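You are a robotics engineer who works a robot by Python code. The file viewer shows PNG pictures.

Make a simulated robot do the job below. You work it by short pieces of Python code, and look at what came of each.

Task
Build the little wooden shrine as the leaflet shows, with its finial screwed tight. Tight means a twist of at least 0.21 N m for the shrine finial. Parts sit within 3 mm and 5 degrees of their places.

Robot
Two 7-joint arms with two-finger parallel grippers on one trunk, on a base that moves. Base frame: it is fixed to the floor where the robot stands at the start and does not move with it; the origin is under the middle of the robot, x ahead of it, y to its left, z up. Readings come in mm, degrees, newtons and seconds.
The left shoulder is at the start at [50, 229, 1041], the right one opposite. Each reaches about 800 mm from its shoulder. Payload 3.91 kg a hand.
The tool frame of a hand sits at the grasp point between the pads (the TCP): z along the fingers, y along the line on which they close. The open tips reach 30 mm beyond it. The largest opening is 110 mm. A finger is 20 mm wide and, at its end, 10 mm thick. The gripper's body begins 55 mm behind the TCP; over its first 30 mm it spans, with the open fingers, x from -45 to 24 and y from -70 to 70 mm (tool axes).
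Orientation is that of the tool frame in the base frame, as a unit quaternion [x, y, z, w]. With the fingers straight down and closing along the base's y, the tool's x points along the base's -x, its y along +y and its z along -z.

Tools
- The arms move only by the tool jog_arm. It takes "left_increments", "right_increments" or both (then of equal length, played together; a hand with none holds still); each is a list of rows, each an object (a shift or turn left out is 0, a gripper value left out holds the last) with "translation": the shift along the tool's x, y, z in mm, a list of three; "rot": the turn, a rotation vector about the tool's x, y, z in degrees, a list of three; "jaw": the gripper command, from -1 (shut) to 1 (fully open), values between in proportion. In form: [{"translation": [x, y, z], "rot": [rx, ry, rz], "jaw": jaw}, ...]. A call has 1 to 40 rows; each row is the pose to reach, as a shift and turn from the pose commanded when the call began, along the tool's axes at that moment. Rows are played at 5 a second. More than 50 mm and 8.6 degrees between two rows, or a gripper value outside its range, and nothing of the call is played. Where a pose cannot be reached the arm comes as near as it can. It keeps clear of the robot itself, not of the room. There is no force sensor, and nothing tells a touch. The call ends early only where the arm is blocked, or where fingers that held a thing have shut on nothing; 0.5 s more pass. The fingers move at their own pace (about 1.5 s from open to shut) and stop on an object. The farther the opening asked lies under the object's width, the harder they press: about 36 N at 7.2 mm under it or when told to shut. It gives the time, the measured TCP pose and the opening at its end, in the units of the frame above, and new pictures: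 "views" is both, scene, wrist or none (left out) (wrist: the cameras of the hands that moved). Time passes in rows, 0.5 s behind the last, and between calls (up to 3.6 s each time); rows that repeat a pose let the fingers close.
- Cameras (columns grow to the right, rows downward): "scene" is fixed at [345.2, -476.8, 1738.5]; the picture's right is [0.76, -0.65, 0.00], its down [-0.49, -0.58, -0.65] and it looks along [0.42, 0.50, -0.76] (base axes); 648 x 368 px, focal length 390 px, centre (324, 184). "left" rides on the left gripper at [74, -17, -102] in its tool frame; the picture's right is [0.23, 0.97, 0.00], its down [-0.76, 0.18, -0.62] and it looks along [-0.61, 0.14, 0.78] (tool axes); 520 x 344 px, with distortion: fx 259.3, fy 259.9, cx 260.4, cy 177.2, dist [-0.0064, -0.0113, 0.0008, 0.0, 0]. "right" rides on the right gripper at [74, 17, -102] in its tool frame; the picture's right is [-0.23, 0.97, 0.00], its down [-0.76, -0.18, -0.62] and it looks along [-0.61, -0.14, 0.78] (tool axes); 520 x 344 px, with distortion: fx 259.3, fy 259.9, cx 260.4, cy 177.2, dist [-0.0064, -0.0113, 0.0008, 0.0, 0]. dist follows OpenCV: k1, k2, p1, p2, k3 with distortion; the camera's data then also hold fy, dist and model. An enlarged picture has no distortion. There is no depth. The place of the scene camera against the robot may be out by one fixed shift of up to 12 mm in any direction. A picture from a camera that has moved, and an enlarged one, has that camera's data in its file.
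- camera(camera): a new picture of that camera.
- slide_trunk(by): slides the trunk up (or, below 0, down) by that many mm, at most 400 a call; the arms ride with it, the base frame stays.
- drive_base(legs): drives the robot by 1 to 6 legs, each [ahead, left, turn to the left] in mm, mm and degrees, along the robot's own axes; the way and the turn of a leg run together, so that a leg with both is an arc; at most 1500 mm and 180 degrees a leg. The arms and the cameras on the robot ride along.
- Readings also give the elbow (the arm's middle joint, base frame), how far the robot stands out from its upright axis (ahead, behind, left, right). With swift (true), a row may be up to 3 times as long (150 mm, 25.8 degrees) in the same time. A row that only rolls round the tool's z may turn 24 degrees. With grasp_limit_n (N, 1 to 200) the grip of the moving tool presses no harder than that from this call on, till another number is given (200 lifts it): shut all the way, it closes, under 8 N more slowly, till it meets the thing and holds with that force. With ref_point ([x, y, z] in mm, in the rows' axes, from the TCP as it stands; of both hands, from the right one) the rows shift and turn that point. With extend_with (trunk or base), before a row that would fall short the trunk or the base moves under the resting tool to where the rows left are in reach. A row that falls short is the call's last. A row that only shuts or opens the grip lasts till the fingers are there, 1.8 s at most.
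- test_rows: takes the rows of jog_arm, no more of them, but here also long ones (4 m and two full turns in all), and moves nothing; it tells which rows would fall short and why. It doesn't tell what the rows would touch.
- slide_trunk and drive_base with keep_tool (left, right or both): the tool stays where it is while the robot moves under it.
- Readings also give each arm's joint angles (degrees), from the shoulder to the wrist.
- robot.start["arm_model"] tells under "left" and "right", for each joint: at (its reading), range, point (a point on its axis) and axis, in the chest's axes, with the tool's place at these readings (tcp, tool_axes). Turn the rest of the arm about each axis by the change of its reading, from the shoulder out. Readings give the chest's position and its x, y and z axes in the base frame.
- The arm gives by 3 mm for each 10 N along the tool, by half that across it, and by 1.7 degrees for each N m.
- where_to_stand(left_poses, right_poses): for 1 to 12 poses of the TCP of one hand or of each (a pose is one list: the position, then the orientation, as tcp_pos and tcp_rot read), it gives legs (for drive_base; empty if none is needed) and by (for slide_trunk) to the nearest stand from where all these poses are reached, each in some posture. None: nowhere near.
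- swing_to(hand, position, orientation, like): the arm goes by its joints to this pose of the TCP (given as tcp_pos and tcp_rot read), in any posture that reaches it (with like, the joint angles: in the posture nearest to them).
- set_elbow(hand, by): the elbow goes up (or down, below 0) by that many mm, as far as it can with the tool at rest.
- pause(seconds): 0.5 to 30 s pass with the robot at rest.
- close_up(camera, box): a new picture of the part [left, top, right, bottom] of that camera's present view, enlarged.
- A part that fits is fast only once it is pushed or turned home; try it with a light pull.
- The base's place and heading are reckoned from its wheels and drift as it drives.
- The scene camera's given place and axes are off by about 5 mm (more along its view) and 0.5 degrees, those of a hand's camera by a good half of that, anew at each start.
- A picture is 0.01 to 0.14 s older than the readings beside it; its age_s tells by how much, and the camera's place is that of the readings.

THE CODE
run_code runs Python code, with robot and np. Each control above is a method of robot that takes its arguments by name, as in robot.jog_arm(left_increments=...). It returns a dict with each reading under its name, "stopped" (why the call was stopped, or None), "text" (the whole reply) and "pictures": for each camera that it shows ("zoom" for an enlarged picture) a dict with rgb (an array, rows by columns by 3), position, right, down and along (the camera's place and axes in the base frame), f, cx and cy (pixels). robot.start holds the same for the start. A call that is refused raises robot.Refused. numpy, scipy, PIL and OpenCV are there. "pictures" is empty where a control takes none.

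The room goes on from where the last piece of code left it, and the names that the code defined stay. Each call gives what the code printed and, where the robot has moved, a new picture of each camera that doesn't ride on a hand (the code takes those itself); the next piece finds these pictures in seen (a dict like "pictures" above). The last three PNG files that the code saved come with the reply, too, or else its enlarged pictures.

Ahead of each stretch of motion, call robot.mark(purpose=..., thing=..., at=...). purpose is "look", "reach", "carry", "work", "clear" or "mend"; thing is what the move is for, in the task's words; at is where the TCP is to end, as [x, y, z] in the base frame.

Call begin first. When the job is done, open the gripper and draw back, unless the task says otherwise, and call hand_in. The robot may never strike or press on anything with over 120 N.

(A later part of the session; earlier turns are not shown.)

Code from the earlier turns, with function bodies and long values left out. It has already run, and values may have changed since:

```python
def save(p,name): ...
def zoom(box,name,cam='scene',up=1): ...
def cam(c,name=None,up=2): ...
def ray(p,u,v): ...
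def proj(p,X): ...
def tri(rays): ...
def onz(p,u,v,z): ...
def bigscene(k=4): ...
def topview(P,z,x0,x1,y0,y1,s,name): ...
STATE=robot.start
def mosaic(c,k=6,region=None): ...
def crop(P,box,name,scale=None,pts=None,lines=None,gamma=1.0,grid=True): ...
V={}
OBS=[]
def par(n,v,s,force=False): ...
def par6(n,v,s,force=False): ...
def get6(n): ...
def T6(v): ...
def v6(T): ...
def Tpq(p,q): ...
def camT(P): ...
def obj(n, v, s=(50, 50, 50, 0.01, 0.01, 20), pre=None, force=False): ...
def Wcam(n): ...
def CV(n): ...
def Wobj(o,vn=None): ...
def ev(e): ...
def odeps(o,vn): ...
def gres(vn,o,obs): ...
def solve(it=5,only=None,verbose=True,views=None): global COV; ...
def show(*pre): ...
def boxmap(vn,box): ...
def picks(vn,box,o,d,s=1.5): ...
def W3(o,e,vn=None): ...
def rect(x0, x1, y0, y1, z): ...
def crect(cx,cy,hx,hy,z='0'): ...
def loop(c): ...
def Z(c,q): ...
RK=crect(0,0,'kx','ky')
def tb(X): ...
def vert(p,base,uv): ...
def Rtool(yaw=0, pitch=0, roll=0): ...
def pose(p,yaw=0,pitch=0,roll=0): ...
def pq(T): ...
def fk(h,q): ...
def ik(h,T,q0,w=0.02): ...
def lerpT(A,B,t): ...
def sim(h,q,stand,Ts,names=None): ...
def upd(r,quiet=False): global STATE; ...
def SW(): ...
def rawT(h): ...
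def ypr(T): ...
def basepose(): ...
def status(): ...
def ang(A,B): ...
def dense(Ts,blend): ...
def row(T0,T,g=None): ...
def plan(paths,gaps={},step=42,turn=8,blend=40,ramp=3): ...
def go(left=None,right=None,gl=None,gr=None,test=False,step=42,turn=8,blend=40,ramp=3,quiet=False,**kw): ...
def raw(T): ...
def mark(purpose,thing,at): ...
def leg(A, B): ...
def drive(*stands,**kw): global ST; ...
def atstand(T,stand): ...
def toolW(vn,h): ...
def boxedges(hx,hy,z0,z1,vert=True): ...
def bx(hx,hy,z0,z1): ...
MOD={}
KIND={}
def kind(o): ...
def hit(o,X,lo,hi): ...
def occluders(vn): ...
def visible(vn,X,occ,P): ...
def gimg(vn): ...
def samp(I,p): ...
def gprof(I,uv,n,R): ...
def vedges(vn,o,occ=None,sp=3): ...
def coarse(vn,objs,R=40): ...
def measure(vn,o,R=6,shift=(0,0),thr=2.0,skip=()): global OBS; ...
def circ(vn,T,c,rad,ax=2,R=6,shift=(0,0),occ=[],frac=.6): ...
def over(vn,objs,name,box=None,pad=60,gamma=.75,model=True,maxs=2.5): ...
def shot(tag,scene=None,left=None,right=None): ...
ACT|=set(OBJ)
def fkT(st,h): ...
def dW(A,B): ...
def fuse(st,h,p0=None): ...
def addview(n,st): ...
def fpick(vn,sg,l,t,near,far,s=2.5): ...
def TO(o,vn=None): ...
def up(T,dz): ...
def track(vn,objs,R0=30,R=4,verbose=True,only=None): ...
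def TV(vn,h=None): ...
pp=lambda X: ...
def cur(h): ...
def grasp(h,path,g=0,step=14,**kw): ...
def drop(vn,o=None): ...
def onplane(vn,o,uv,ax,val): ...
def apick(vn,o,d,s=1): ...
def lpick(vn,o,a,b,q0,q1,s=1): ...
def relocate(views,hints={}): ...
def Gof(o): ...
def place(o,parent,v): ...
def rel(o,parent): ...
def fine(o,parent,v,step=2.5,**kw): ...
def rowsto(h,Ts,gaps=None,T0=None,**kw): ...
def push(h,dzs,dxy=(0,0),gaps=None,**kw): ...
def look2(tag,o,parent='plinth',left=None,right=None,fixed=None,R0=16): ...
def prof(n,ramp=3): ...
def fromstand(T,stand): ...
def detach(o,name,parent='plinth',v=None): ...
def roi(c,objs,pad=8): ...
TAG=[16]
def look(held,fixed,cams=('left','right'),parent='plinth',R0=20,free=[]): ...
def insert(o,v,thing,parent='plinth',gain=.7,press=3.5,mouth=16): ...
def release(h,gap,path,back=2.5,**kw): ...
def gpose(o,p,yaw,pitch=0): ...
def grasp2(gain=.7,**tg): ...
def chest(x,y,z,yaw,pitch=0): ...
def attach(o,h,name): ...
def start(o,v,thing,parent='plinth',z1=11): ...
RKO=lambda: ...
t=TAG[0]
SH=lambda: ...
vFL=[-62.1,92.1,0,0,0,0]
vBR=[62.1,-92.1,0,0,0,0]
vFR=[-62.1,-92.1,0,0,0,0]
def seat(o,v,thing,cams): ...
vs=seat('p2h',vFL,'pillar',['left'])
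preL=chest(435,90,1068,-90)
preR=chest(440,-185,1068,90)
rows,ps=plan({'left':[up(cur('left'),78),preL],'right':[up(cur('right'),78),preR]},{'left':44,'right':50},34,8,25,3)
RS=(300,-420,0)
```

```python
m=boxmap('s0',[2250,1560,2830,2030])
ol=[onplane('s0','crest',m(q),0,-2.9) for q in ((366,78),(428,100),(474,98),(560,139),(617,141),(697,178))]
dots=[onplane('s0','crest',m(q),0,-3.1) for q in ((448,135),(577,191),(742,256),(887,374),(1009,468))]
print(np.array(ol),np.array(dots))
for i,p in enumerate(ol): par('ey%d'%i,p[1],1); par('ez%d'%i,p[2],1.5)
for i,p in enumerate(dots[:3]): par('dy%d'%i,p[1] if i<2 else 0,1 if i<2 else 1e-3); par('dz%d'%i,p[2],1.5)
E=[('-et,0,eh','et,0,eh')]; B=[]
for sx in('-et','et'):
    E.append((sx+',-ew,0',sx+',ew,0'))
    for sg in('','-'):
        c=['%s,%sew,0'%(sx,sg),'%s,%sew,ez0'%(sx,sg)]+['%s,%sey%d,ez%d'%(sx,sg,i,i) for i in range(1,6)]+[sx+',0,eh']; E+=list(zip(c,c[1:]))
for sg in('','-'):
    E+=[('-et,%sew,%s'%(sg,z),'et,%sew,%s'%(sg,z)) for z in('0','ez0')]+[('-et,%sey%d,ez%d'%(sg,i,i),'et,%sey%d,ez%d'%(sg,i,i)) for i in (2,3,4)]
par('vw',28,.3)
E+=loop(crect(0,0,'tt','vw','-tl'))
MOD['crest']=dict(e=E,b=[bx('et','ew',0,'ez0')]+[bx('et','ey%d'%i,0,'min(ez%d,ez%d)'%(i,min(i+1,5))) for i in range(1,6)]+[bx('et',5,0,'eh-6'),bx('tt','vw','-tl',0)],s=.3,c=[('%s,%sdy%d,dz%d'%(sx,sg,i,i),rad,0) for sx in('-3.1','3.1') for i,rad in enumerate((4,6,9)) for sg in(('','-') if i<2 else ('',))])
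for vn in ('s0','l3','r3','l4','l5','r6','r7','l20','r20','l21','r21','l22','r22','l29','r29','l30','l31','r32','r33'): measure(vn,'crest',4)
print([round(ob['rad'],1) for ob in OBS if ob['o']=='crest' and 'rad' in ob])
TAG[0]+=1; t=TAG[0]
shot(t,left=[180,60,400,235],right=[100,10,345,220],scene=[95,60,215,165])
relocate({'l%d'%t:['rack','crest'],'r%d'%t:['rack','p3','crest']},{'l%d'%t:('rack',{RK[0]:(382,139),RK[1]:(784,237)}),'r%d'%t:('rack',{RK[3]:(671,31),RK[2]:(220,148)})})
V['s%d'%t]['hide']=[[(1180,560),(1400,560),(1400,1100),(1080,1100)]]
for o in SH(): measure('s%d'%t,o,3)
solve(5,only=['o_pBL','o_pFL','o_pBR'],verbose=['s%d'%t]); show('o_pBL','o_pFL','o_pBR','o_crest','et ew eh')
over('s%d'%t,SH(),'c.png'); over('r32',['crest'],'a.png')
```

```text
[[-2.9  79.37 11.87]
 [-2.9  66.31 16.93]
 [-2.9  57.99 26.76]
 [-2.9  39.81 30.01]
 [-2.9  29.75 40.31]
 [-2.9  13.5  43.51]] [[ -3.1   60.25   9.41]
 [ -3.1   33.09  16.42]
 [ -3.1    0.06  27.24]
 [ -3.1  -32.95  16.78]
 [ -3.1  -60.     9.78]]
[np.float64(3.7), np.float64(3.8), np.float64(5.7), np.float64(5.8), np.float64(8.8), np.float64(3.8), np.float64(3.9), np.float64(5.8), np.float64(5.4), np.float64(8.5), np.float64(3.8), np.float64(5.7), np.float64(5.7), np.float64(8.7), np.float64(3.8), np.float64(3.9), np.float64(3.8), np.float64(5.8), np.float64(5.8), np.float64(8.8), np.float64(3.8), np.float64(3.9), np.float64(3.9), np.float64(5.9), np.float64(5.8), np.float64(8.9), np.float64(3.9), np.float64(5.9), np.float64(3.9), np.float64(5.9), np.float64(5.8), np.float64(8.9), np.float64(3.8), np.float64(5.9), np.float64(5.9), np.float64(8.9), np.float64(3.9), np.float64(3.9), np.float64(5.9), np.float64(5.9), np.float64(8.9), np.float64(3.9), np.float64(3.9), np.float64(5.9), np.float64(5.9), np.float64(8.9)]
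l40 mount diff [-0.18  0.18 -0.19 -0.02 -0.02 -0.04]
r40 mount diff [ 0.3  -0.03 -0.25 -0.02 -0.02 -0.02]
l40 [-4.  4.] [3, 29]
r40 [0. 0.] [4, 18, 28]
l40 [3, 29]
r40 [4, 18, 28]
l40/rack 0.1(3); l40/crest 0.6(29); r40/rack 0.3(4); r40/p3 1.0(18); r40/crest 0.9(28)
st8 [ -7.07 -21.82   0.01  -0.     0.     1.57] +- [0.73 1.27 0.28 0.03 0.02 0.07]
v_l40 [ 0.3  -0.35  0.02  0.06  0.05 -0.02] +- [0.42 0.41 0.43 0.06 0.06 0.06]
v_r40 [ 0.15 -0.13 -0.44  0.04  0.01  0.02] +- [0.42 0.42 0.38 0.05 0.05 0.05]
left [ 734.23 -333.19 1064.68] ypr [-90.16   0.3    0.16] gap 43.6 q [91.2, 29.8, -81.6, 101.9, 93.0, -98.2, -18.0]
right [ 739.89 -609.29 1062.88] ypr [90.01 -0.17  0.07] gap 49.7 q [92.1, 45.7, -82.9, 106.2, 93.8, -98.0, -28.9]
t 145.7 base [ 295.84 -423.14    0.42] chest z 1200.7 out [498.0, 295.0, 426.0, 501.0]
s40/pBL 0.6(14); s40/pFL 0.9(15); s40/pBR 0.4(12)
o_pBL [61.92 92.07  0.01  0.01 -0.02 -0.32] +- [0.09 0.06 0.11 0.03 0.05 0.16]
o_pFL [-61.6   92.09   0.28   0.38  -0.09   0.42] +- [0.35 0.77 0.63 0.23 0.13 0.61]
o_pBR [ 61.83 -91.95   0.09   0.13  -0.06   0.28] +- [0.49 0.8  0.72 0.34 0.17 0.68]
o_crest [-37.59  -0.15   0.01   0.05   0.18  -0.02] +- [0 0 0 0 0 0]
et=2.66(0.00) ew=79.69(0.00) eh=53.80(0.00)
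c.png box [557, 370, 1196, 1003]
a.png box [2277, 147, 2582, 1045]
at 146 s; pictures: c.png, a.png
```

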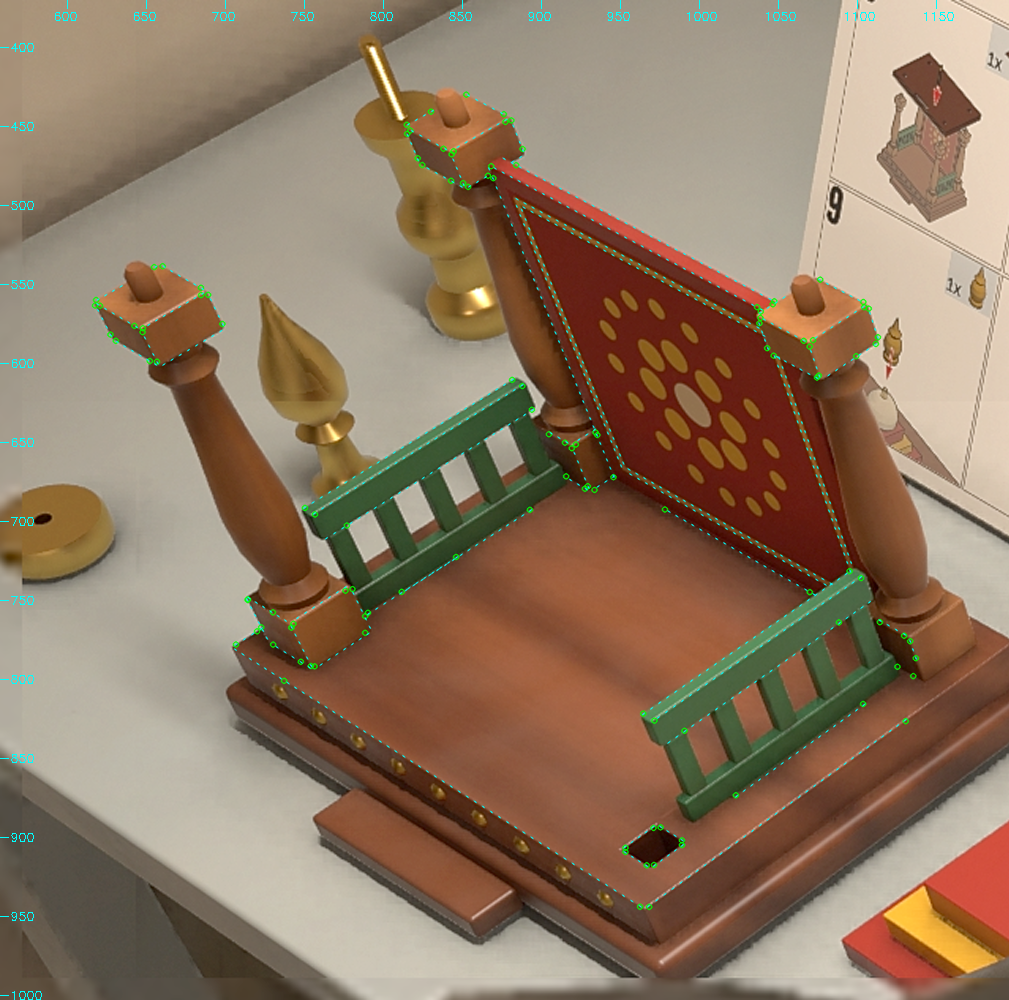

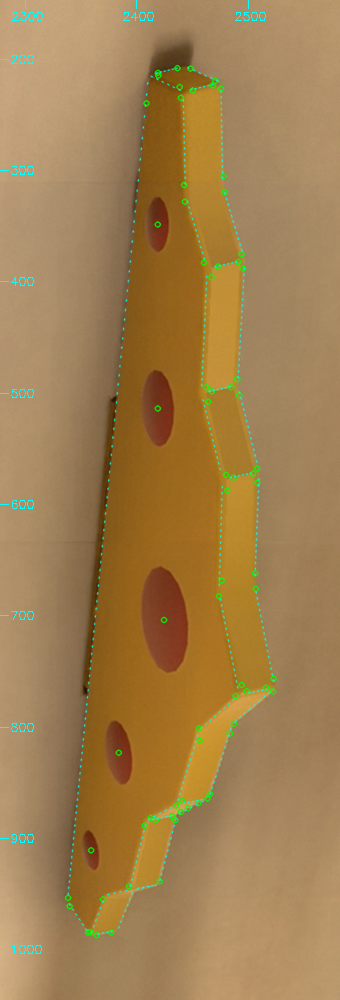

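```python
gR=gpose('p3',[0,0,157],90); gL=gpose('crest',[0,0,48],-90)
mark('reach','pillar',gR)
go(right=[up(gR,75),up(gR,40)],gr=50)
look(None,RKO(),cams=['right']); d=dW(cur('right'),gR); print(d); assert np.abs(d[:2]).max()<4
grasp2(right=gR)
look(None,RKO(),cams=['right']); assert 20<STATE['right_finger_gap']<28
attach('p3','right','p3h')
mark('reach','crest',gL)
go(right=[up(cur('right'),75),pose([840,-660,1105],75),chest(410,-255,1112,65)],left=[pose([745,-400,1010],-90),up(gL,85),up(gL,42)],gl=28,blend=35,ramp=4,step=36)
vs=look(None,RKO(),cams=['left']); d=dW(cur('left'),gL); print(d)
over(vs[0],RKO(),'a.png')
```

```text
left [ 734.99 -333.59 1064.32] ypr [-90.17   0.36   0.1 ] gap 43.6 q [91.3, 29.8, -81.5, 101.9, 93.1, -98.3, -18.0]
right [ 904.36 -532.65 1020.77] ypr [89.44  0.16  0.12] gap 49.7 q [89.6, 13.1, -86.2, 50.7, 87.5, -92.6, -51.7]
t 147.7 base [ 295.88 -422.95    0.42] chest z 1198.6 out [662.0, 295.0, 426.0, 344.0]
 miss right [ 0.97 -0.38 -0.94] [0.16 0.12 0.08]
r41 mount diff [ 0.11 -0.12 -0.08  0.04  0.05 -0.08]
r41 shift [-4.  0.] {'rack': 3, 'p3': 8, 'crest': 32}
r41/rack 0.3(3); r41/p3 0.8(8); r41/crest 0.5(32)
[ 0.83 -0.71 39.66  0.17  0.12  0.14]
{'right': (array([-0.33, -0.39,  0.91,  0.16,  0.01, -0.33]), 24.9)}
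r42 mount diff [-0.15 -0.16  0.47 -0.02  0.03 -0.05]
r42 shift [ 6. -2.] {'rack': 3, 'p3': 7, 'crest': 31}
r42/rack 0.3(3); r42/p3 0.7(7); r42/crest 0.7(31)
p3h [  0.29   0.57 157.31 179.82  -0.08 -90.33]
left [ 753.3  -500.22  914.29] ypr [-90.17   0.23  -0.09] gap 27.7 q [78.4, -1.1, -92.3, 71.9, 79.7, -84.3, -16.7]
right [ 707.2  -674.33 1112.9 ] ypr [65.63 -0.46  0.02] gap 24.8 q [96.3, 57.6, -78.3, 111.9, 99.6, -105.0, -9.5]
t 152.9 base [ 295.88 -422.95    0.42] chest z 1199.6 out [512.0, 295.0, 295.0, 546.0]
 miss left [ 0.05  0.28 -0.41] [-0.23  0.1   0.13]
 miss right [-0.56  0.58  0.9 ] [-0.41  0.21  0.2 ]
l43 mount diff [ 0.11 -0.02 -0.14 -0.06  0.01  0.01]
l43 shift [-2.  4.] {'rack': 2, 'crest': 29}
l43/rack 0.4(2); l43/crest 0.6(29)
[ 0.34  0.7  41.72 -0.18  0.05  0.11]
a.png box [616, -38, 3158, 1474]
at 153 s; pictures: scene, a.png
```

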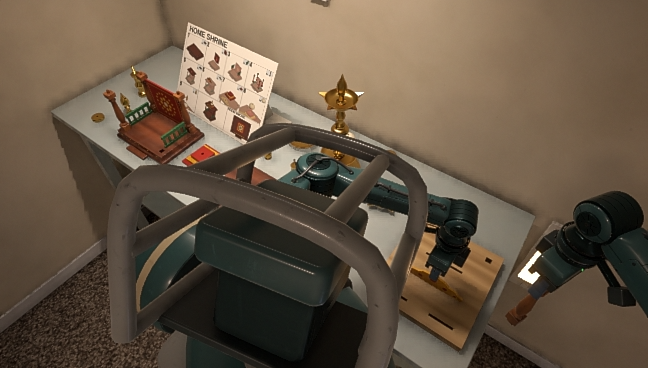

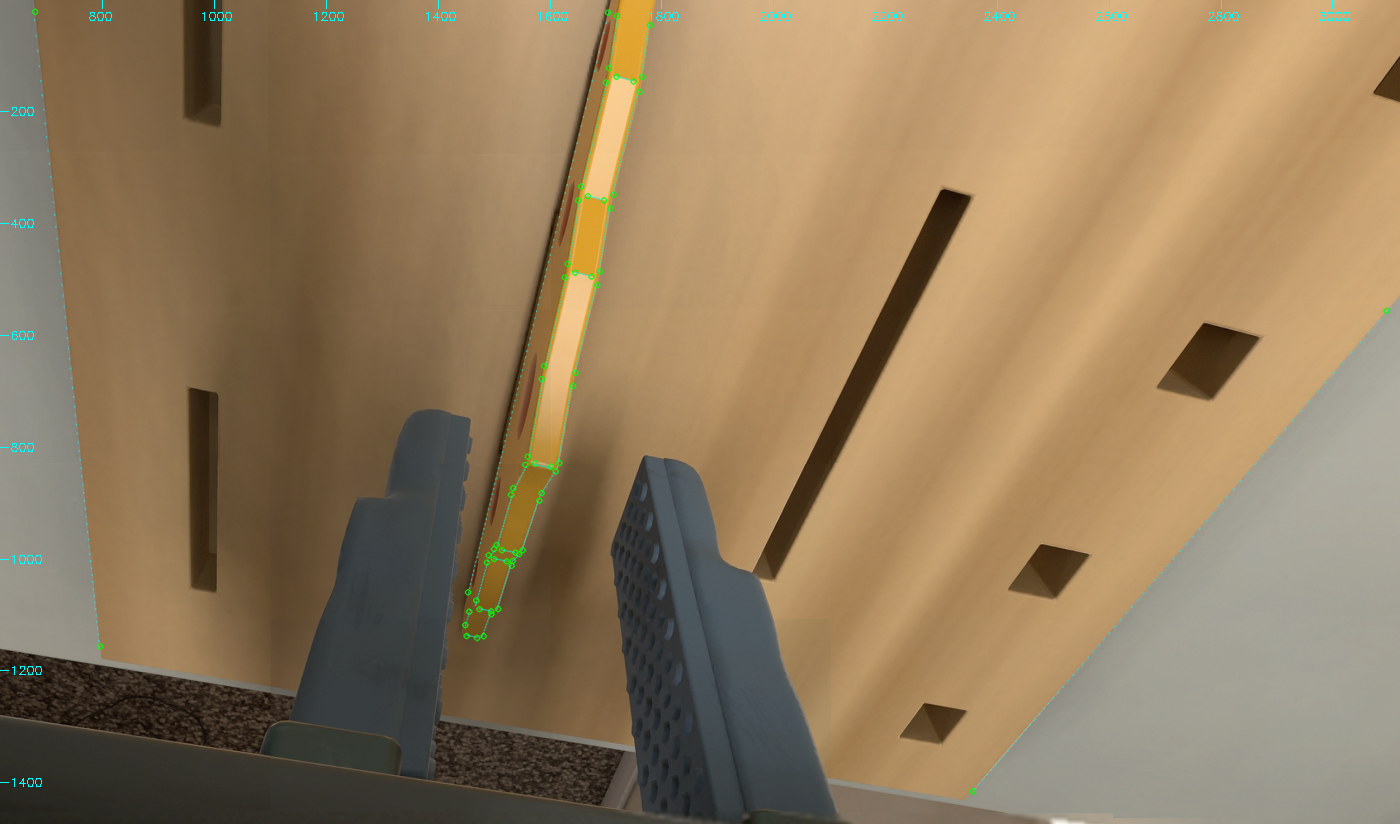

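```python
grasp2(left=gL)
look(None,RKO(),cams=['left']); assert 3<STATE['left_finger_gap']<7
attach('crest','left','cresth')
mark('carry','crest',[601,657,1112])
go(left=[up(cur('left'),75),chest(385,265,1115,-104)],blend=35,ramp=4,step=40)
mark('carry','pillar',place('p3h','plinth',vFR))
PS=(292,300,14)
r=drive(PS)
cam('left','a.png');cam('right','b.png');
```

```text
{'left': (array([-0.38,  0.35,  0.66,  0.18, -0.29,  0.15]), 5.1)}
l44 mount diff [ 0.06 -0.07  0.17 -0.07 -0.04  0.  ]
l44 shift [-2.  4.] {'rack': 2, 'crest': 14}
l44/rack 0.4(2); l44/crest 0.5(14)
cresth [ -0.65  -0.09  47.98 179.85  -0.49  90.12]
left [ 681.2  -155.79 1115.91] ypr [-103.96    0.15   -0.31] gap 5.1 q [95.8, 62.3, -76.0, 116.7, 101.6, -105.9, -47.8]
right [ 707.47 -674.18 1112.87] ypr [65.62 -0.44 -0.03] gap 24.8 q [97.5, 57.7, -79.7, 111.9, 99.9, -104.3, -9.6]
t 158.5 base [ 295.88 -422.95    0.42] chest z 1199.6 out [471.0, 295.0, 560.0, 546.0]
 miss left [ 2.29 -0.68  0.91] [-0.07  0.34 -0.38]
legs [[ 87.11 719.4   13.58]]
left [ 609.92  625.17 1116.04] ypr [-90.74   0.12  -0.36] gap 5.1 q [95.7, 62.4, -76.0, 116.7, 101.6, -105.9, -47.9]
right [ 755.07  125.77 1112.19] ypr [78.82 -0.54 -0.1 ] gap 24.8 q [97.5, 57.6, -79.7, 111.9, 99.9, -104.3, -9.6]
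t 165.3 base [298.63 272.01  13.52] chest z 1199.9 out [471.0, 295.0, 560.0, 546.0]
at 165 s; pictures: scene, a.png, b.png
```

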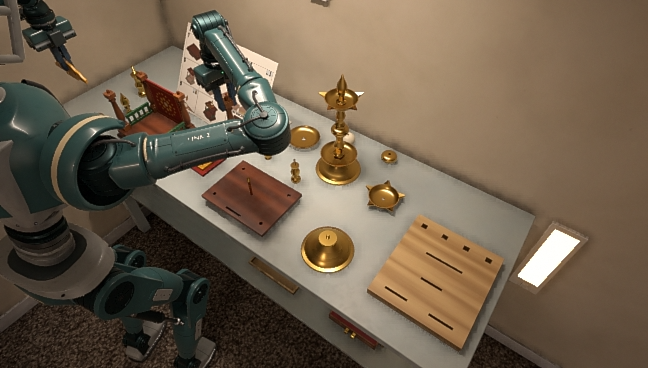

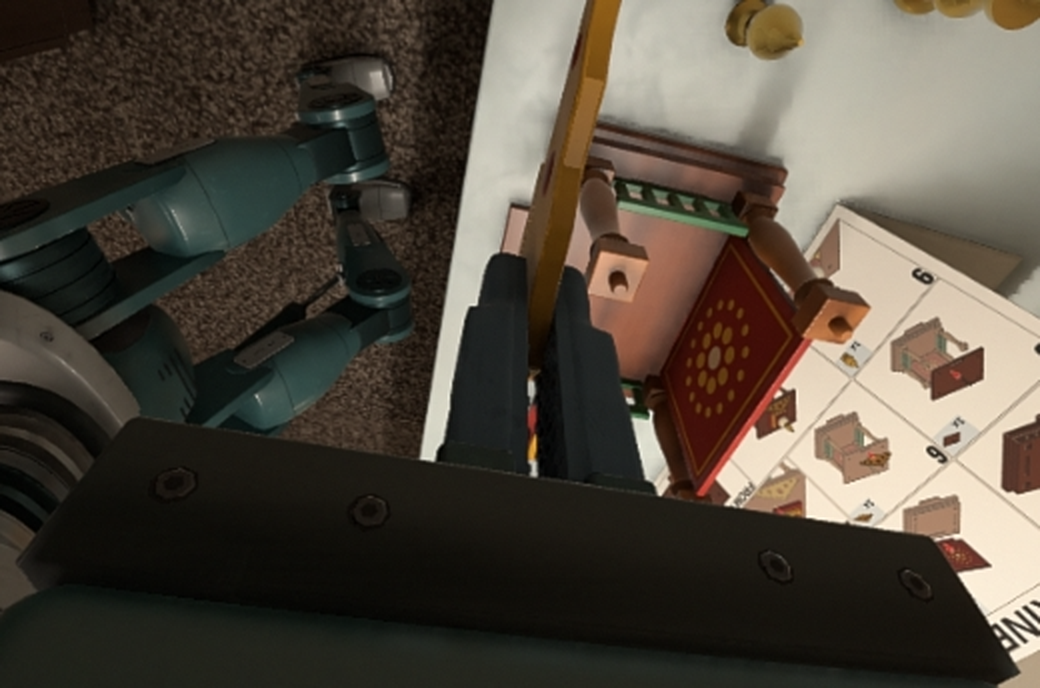

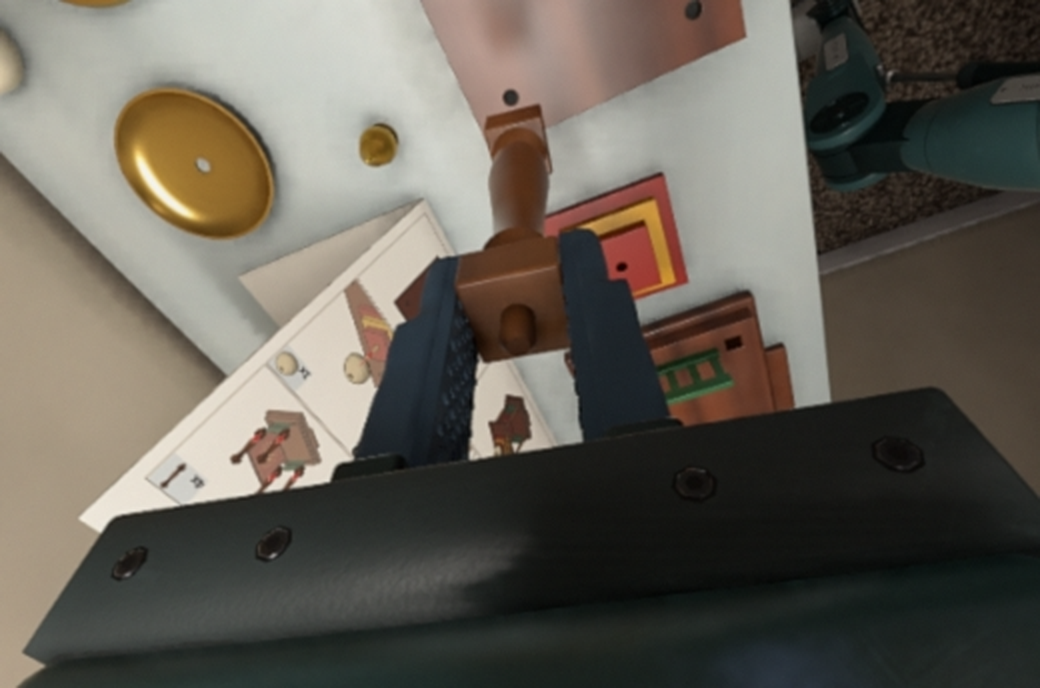

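```python
TAG[0]+=1; t=TAG[0]; print(t)
shot(t,left=[250,0,440,250],right=[[170,0,400,215],[0,0,40,57]],scene=[45,45,100,95])
relocate({'l%d'%t:SH(),'r%d'%t:['plinth','railB','tier','roof']},{'l%d'%t:('plinth',{'-hx,hy,qh+qp':(618,288),'hx,hy,qh+qp':(845,331)}),'r%d'%t:('roof',{'hx,hy,0':(511,97),'-hx,hy,0':(693,10)})})
for R in (7,4):
    measure('l%d'%t,'cresth',R); measure('r%d'%t,'p3h',R); solve(5,only=['o_cresth','o_p3h'],verbose=R==4)
show('o_cresth','o_p3h')
over('l%d'%t,['cresth'],'b.png',gamma=.5); over('s%d'%t,['cresth'],'c.png',gamma=.6)
go(right=[place('p3h','plinth',[-62,-160,85,0,0,0]),place('p3h','plinth',[-68,-97,42,0,0,0]),place('p3h','plinth',[-63,-92.1,22,0,0,0])],step=38,blend=[50,12])
vs=look('p3h',SH(),cams=['right'])
over(vs[0],SH()+['p3h'],'a.png')
```

```text
45
l45 mount diff [ 0.13 -0.01  0.05 -0.    0.03 -0.  ]
r45 mount diff [-0.24  0.06 -0.06  0.02 -0.02 -0.05]
l45 [4. 4.] [4, 11, 4, 0, 17, 12, 2]
r45 [-2.  0.] [7, 0, 9, 4]
l45 [4, 11, 4, 0, 17, 12, 2]
r45 [7, 0, 9, 5]
l45/plinth 0.6(4); l45/panelA 0.3(11); l45/railA 1.2(4); l45/pBL 1.0(17); l45/pFL 1.1(12); l45/pBR 0.8(2); r45/plinth 0.8(7); r45/tier 0.6(9); r45/roof 0.4(5)
st9 [-11.36  -2.74  -0.06  -0.     0.02   1.81] +- [0.84 0.87 0.27 0.02 0.03 0.06]
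v_l45 [ 0.24 -0.29  0.13  0.02 -0.   -0.02] +- [0.44 0.39 0.38 0.04 0.04 0.05]
v_r45 [ 0.1  -0.13 -0.25 -0.03  0.08  0.02] +- [0.43 0.4  0.36 0.05 0.05 0.05]
left [ 608.16  647.44 1115.48] ypr [-90.48   0.08  -0.38] gap 5.1 q [95.7, 62.4, -76.0, 116.7, 101.6, -105.9, -47.9]
right [ 754.89  148.37 1112.11] ypr [79.11 -0.5  -0.02] gap 24.8 q [97.5, 57.6, -79.7, 111.9, 99.9, -104.3, -9.6]
t 165.3 base [297.8  292.83  13.76] chest z 1199.9 out [471.0, 295.0, 560.0, 546.0]
l45/cresth 0.4(12); r45/p3h 0.5(6)
o_cresth [ 0.34  0.14  0.03  0.17 -0.7   0.29] +- [0.2  0.37 0.24 0.48 0.26 0.21]
o_p3h [ 0.3   0.21 -0.03 -0.05  0.18 -0.24] +- [0.23 0.17 0.24 0.11 0.51 0.43]
b.png box [1503, -44, 1919, 948]
c.png box [269, 316, 591, 563]
left [ 608.04  647.58 1115.66] ypr [-90.52   0.13  -0.37] gap 5.1 q [95.9, 62.3, -75.9, 116.6, 101.8, -106.1, -47.9]
right [ 661.91  421.21 1015.  ] ypr [89.81  0.23 -0.24] gap 24.8 q [90.2, 10.7, -89.0, 99.8, 90.1, -90.8, 13.0]
t 168.2 base [297.83 292.93  13.76] chest z 1197.9 out [446.0, 295.0, 561.0, 313.0]
 miss right [ 0.01  1.34 -1.13] [-0.01  0.03 -0.23]
r46 mount diff [ 0.06 -0.46  0.01  0.01 -0.02  0.04]
r46 shift [0. 0.] {'plinth': 7, 'panelA': 9, 'railA': 2, 'railB': 7, 'pBL': 0, 'pFL': 3, 'pBR': 16}
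r46/plinth 0.8(7); r46/panelA 1.0(9); r46/railA 0.7(2); r46/railB 0.8(7); r46/pFL 0.8(3); r46/pBR 1.1(16); r46/p3h 0.8(7)
rel p3h [-62.92 -91.04  21.1    0.01   0.06  -0.22]  in hand [ 0.29  0.01  0.01 -0.03  0.26 -0.28]
a.png box [170, 137, 1791, 1415]
at 168 s; pictures: scene, b.png, c.png, a.png
```

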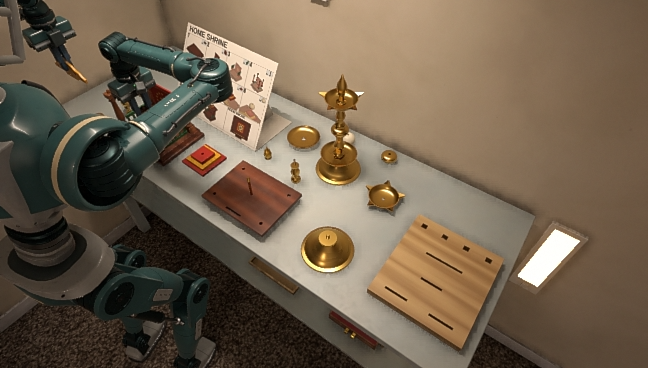

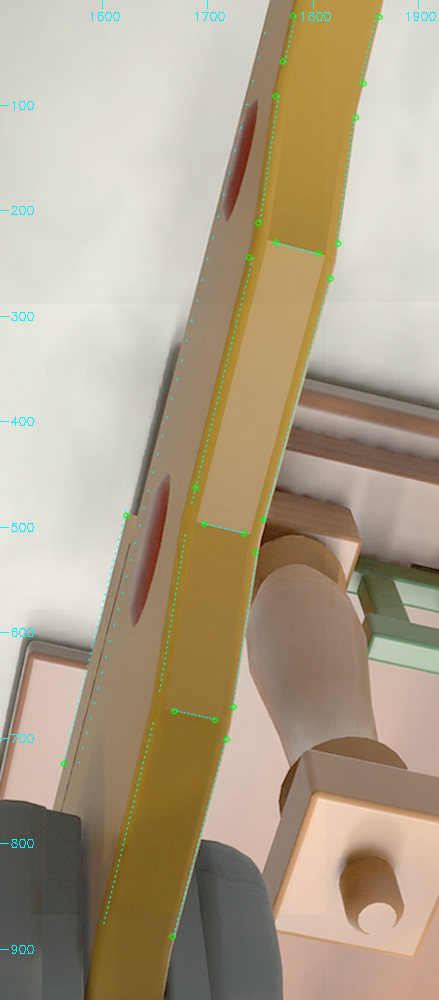

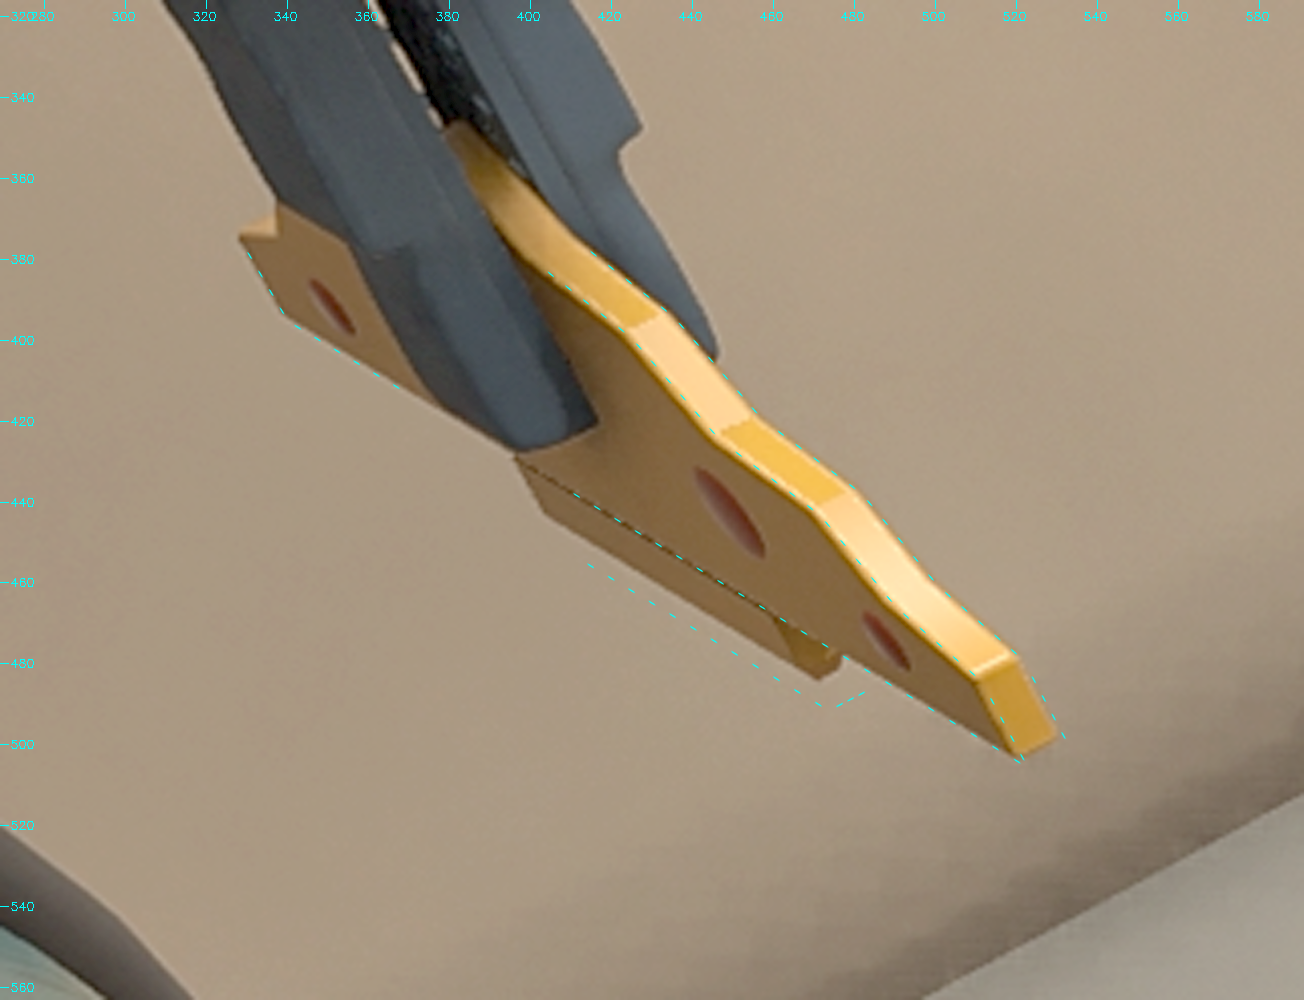

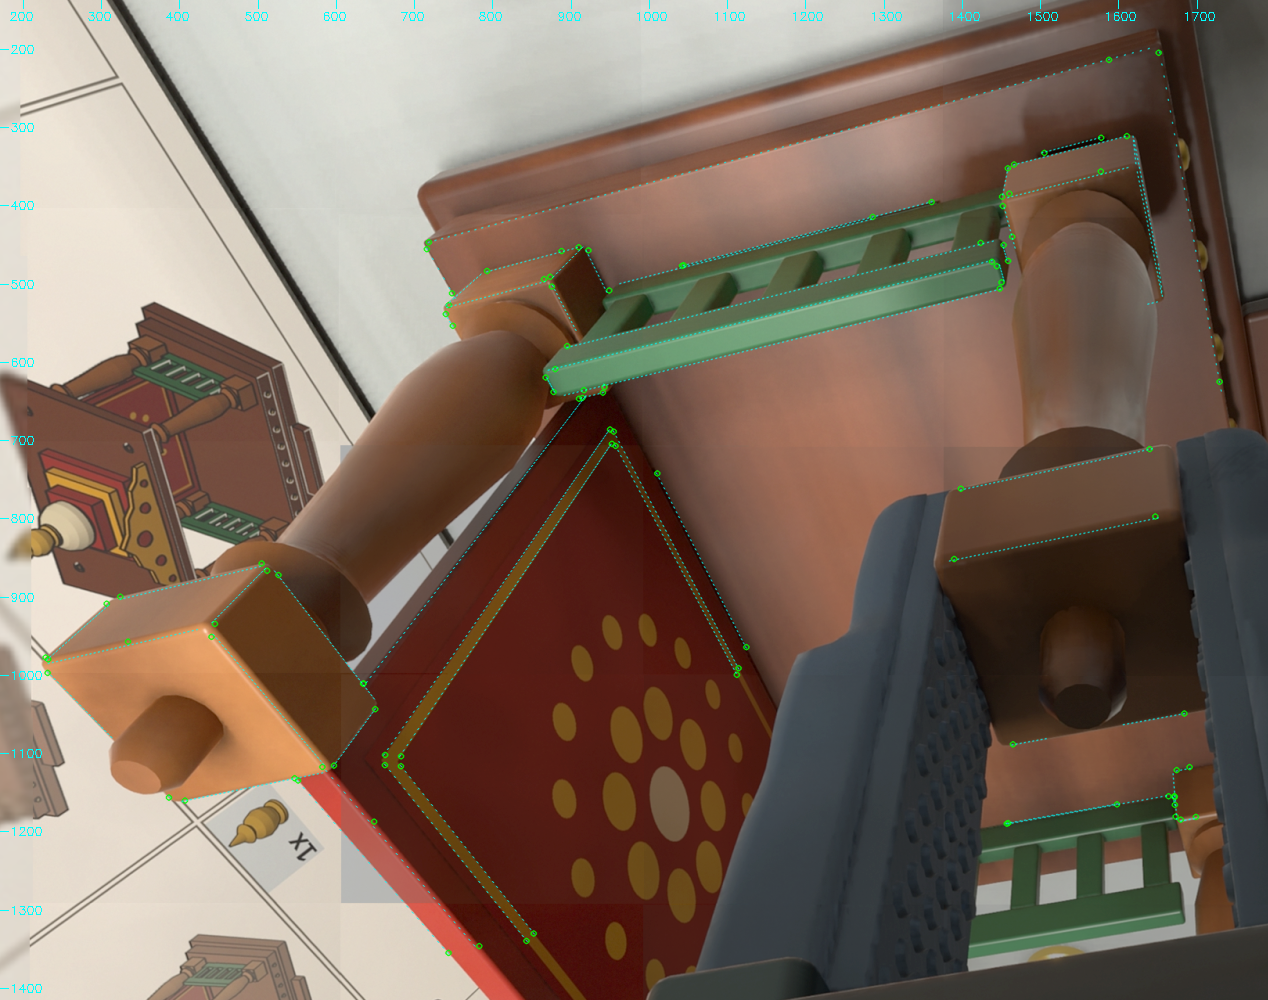

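```python
vs=seat('p3h',vFR,'pillar',['right'])
assert abs(rel('p3h','plinth')[2])<1.5
detach('p3h','pFR',v=vFR); KIND['pFR']='p'
gR=gpose('roof',[0,0,37],90); print(v6(TO('roof')))
mark('reach','roof',gR)
c=cur('right')
sim('right',STATE['right_joint angles'],(*basepose(),1200),[up(c,75),up(gR,130),gR])
release('right',46,[up(c,80),up(gR,150),up(gR,76)],blend=[28,60],gap2=36)
vs=look(None,['roof'],cams=['right']); print(dW(cur('right'),gR))
over(vs[0],['roof'],'a.png')
```

```text
miss right [-0.26 -0.22  1.4   0.    0.06  0.37] gap 24.8 t 169.6
r47 mount diff [ 0.02 -0.42  0.27  0.01 -0.01  0.02]
r47 shift [-2.  0.] {'plinth': 6, 'panelA': 9, 'railA': 2, 'railB': 7, 'pBL': 0, 'pFL': 2, 'pBR': 15}
r47/plinth 0.9(6); r47/panelA 0.9(9); r47/railA 0.8(2); r47/railB 0.7(7); r47/pFL 0.6(2); r47/pBR 1.1(15); r47/p3h 0.6(9)
rel p3h [-62.55 -91.8   11.73   0.02  -0.01   0.31]  in hand [ 0.32 -0.07  0.05 -0.03  0.2  -0.28]
 miss right [-0.75 -0.36  2.39 -0.03  0.03  0.1 ] gap 24.8 t 170.8
r48 mount diff [-0.01 -0.67 -0.04  0.02  0.04  0.03]
r48 shift [ 2. -6.] {'plinth': 5, 'panelA': 9, 'railA': 0, 'railB': 7, 'pBL': 0, 'pFL': 1, 'pBR': 16}
r48/plinth 1.1(5); r48/panelA 0.7(9); r48/railB 0.6(7); r48/pFL 1.0(1); r48/pBR 0.9(16); r48/p3h 0.8(10)
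rel p3h [-62.1  -91.75  -0.96   0.01  -0.04   0.52]  in hand [ 0.34  0.    0.04  0.    0.16 -0.08]
[700.66  60.34 833.09   0.01   0.01  -0.23]
right 0 err 0.0/0.0 [ 95.  10. -85.  98.  95. -95.  12.] elbow [ 707.  124. 1227.] d 431
right 1 err 0.0/0.0 [ 86.  81. -88. 129.  88. -89. -28.] elbow [ 541. -195. 1196.] d 301
right 2 err 0.0/0.0 [ 72.  75. -99. 122.  71. -70. -26.] elbow [ 559. -183. 1167.] d 332
left [ 606.81  648.29 1115.99] ypr [-90.5    0.12  -0.34] gap 5.1 q [95.8, 62.4, -76.0, 116.7, 101.6, -105.9, -47.9]
right [698.79  59.02 943.4 ] ypr [89.38  0.15  0.02] gap 35.6 q [75.9, 80.6, -88.8, 127.2, 80.5, -81.2, -28.5]
t 175.1 base [297.83 292.93  13.76] chest z 1199.6 out [446.0, 295.0, 561.0, 594.0]
 miss [-1.87 -1.31 -2.69  0.15  0.01 -0.39]
r49 mount diff [ 0.01  0.11 -0.18 -0.01  0.02 -0.05]
r49 shift [-4.  0.] {'roof': 7}
r49/roof 0.7(7)
[-2.26 -1.49 73.73  0.11  0.03 -0.35]
a.png box [547, -33, 2287, 1274]
at 175 s; pictures: scene, a.png
```

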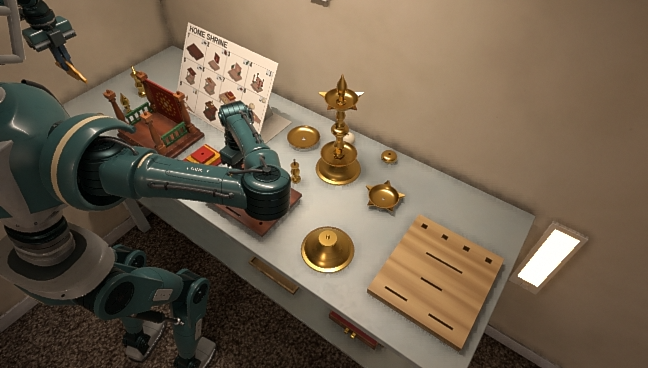

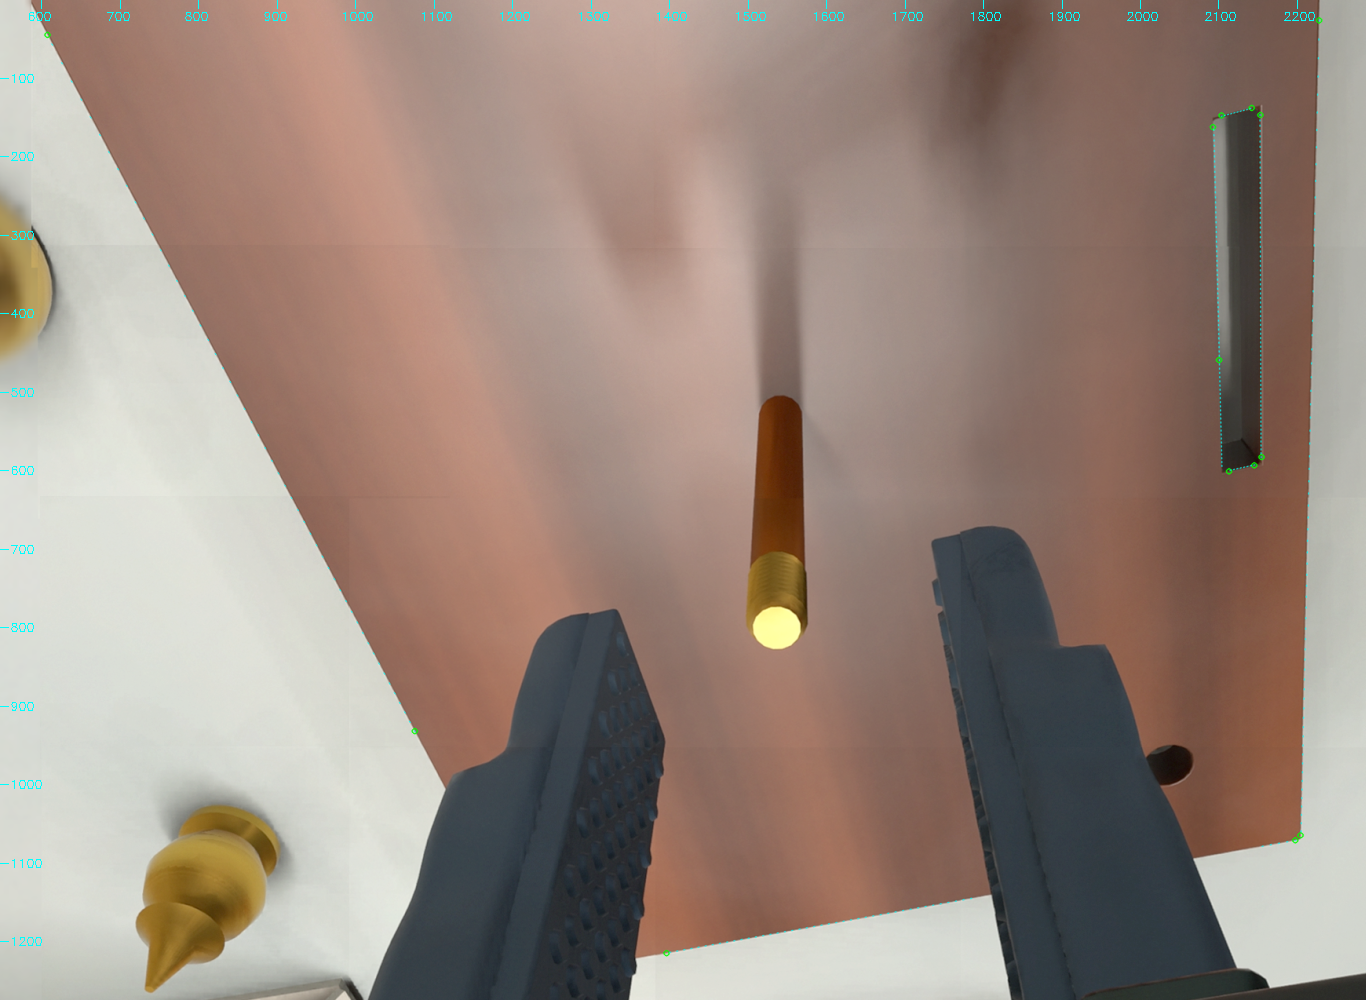

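```python
m=boxmap('r49',[547,-33,2287,1274]); P=CV('r49')
def axial(vn,base,uv):
    # height and radius of a silhouette point about a vertical axis through base (world)
    o,d=ray(CV(vn),*uv); t=((base-o)[:2]@d[:2])/(d[:2]@d[:2]); X=o+t*d; n=np.array([-d[1],d[0]])/np.hypot(*d[:2]); return round(X[2]-base[2],1),round((X-base)[:2]@n,2)
b0=W3('roof','0,0,0')
print([axial('r49',b0,m(q)) for q in ((759,418),(802,418),(751,562),(805,562),(748,580),(807,580),(746,620),(808,620),(753,628),(801,628))])
X,e=tri([ray(P,*m((150,990))),ray(CV('s0'),*boxmap('s0',[1180,850,1880,1450])((699,46)))]); print('finial tip',tb(X),e)
FIN=X.copy(); FIN[2]=TO('tier')[2,3]; print(FIN[2])
print([axial('r49',FIN,m(q)) for q in ((180,828),(279,858),(146,868),(264,905),(137,918),(223,947))])
grasp2(right=gR,gain=.8)
vs=look(None,['roof'],cams=['right']); print(dW(cur('right'),gR))
attach('roof','right','roofh')
over(vs[0],['roof'],'a.png',box=[0,0,3120,1600])
```

```text
[(np.float64(1.4), np.float64(-3.7)), (np.float64(0.9), np.float64(3.77)), (np.float64(56.4), np.float64(-3.7)), (np.float64(56.0), np.float64(3.79)), (np.float64(61.8), np.float64(-3.96)), (np.float64(61.4), np.float64(4.01)), (np.float64(72.8), np.float64(-3.92)), (np.float64(72.4), np.float64(4.03)), (np.float64(74.6), np.float64(-2.98)), (np.float64(74.4), np.float64(3.11))]
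finial tip [870.15 146.72 850.61] [0. 0.]
802.4238749141367
[(np.float64(-0.9), np.float64(-12.56)), (np.float64(-6.0), np.float64(11.77)), (np.float64(16.1), np.float64(-14.27)), (np.float64(11.4), np.float64(13.65)), (np.float64(31.0), np.float64(-10.16)), (np.float64(28.8), np.float64(9.58))]
{'right': (array([-1.09, -0.1 ,  0.47, -0.1 , -0.02, -0.09]), 7.2)}
r50 mount diff [-0.18 -0.01  0.01 -0.06  0.03 -0.01]
r50 shift [10.  0.] {'roof': 6}
r50/roof 0.6(6)
[-0.1  -0.04  0.23 -0.13 -0.04 -0.07]
roofh [  -0.13   -0.06   37.23 -179.86   -0.05  -90.07]
a.png box [0, 0, 3120, 1600]
at 178 s; pictures: scene, a.png
```

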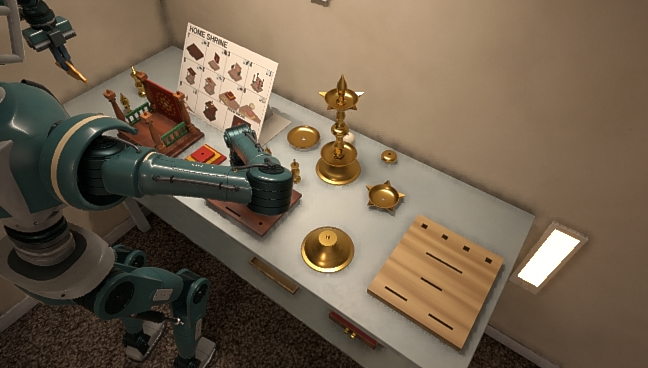

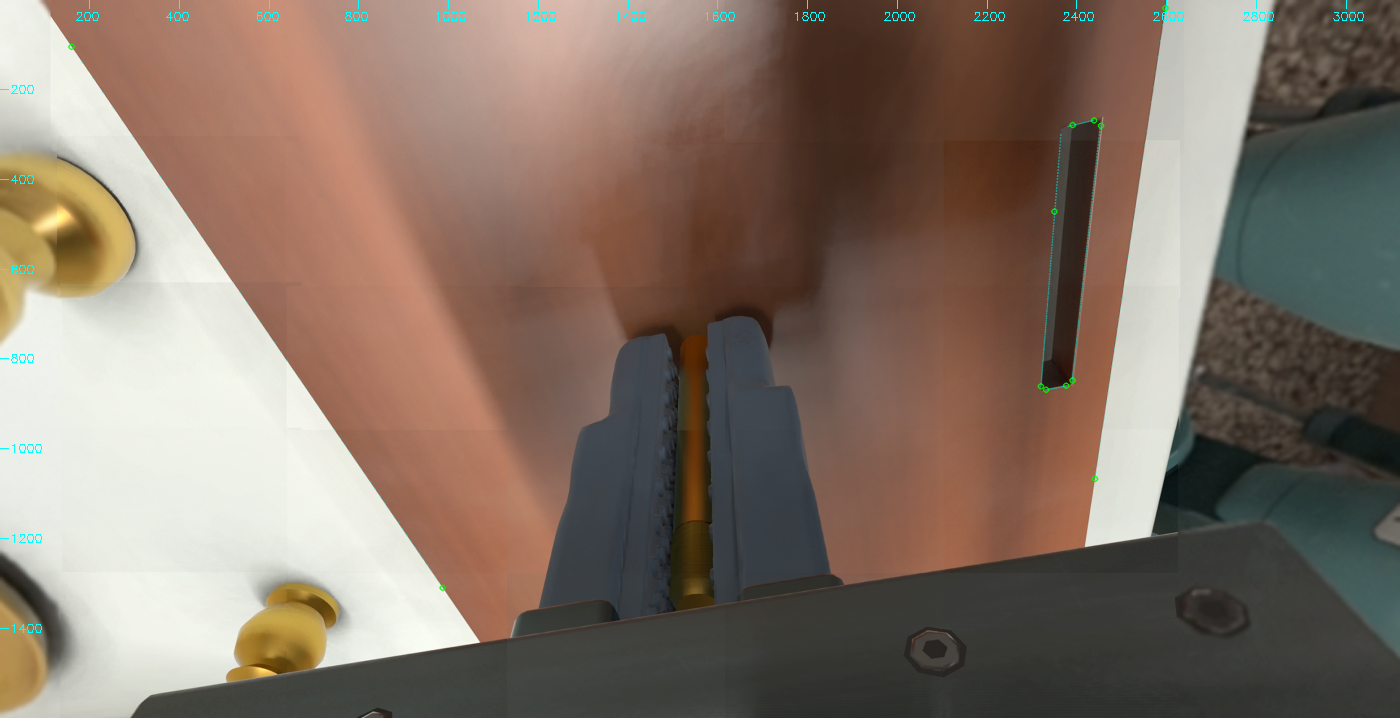

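```python
vRoof=[0,0,162,0,0,0]
mark('carry','roof',place('roofh','plinth',vRoof))
c=cur('right')
go(right=[up(c,150),place('roofh','plinth',[-10,-270,205,0,0,0])],step=30,blend=70,ramp=5)
TAG[0]+=1; t=TAG[0]
shot(t,right=[10,0,450,230],scene=[120,50,310,245])
for R in (12,5):
    measure('r%d'%t,'roofh',R); solve(5,only=['o_roofh'])
show('o_roofh'); print(rel('roofh','plinth'))
over('r%d'%t,['roofh'],'a.png',box=[0,0,3120,1600]); over('s%d'%t,['roofh'],'b.png',box=[600,300,1860,1470])
```

```text
left [ 607.66  648.92 1114.81] ypr [-90.49   0.13  -0.36] gap 5.1 q [95.5, 62.2, -75.3, 116.5, 101.7, -106.4, -47.8]
right [ 715.16  242.69 1078.74] ypr [90.03 -0.3   0.01] gap 7.2 q [95.8, 43.7, -82.9, 115.5, 98.5, -98.4, -3.8]
t 181.2 base [297.83 292.93  13.76] chest z 1197.3 out [454.0, 295.0, 560.0, 491.0]
 miss right [-0.49  0.1  -0.27] [-0.17  0.06 -0.04]
r51 mount diff [ 0.12 -0.26 -0.1   0.06 -0.03 -0.11]
r51/roofh 0.5(6)
r51/roofh 0.5(6)
o_roofh [ 0.08 -0.28  0.07  0.02  0.09 -0.05] +- [0.14 0.15 0.09 0.08 0.16 0.05]
[ -10.22 -270.36  204.87   -0.14    0.13   -0.01]
a.png box [0, 0, 3120, 1600]
b.png box [600, 300, 1860, 1470]
at 181 s; pictures: scene, a.png, b.png
```

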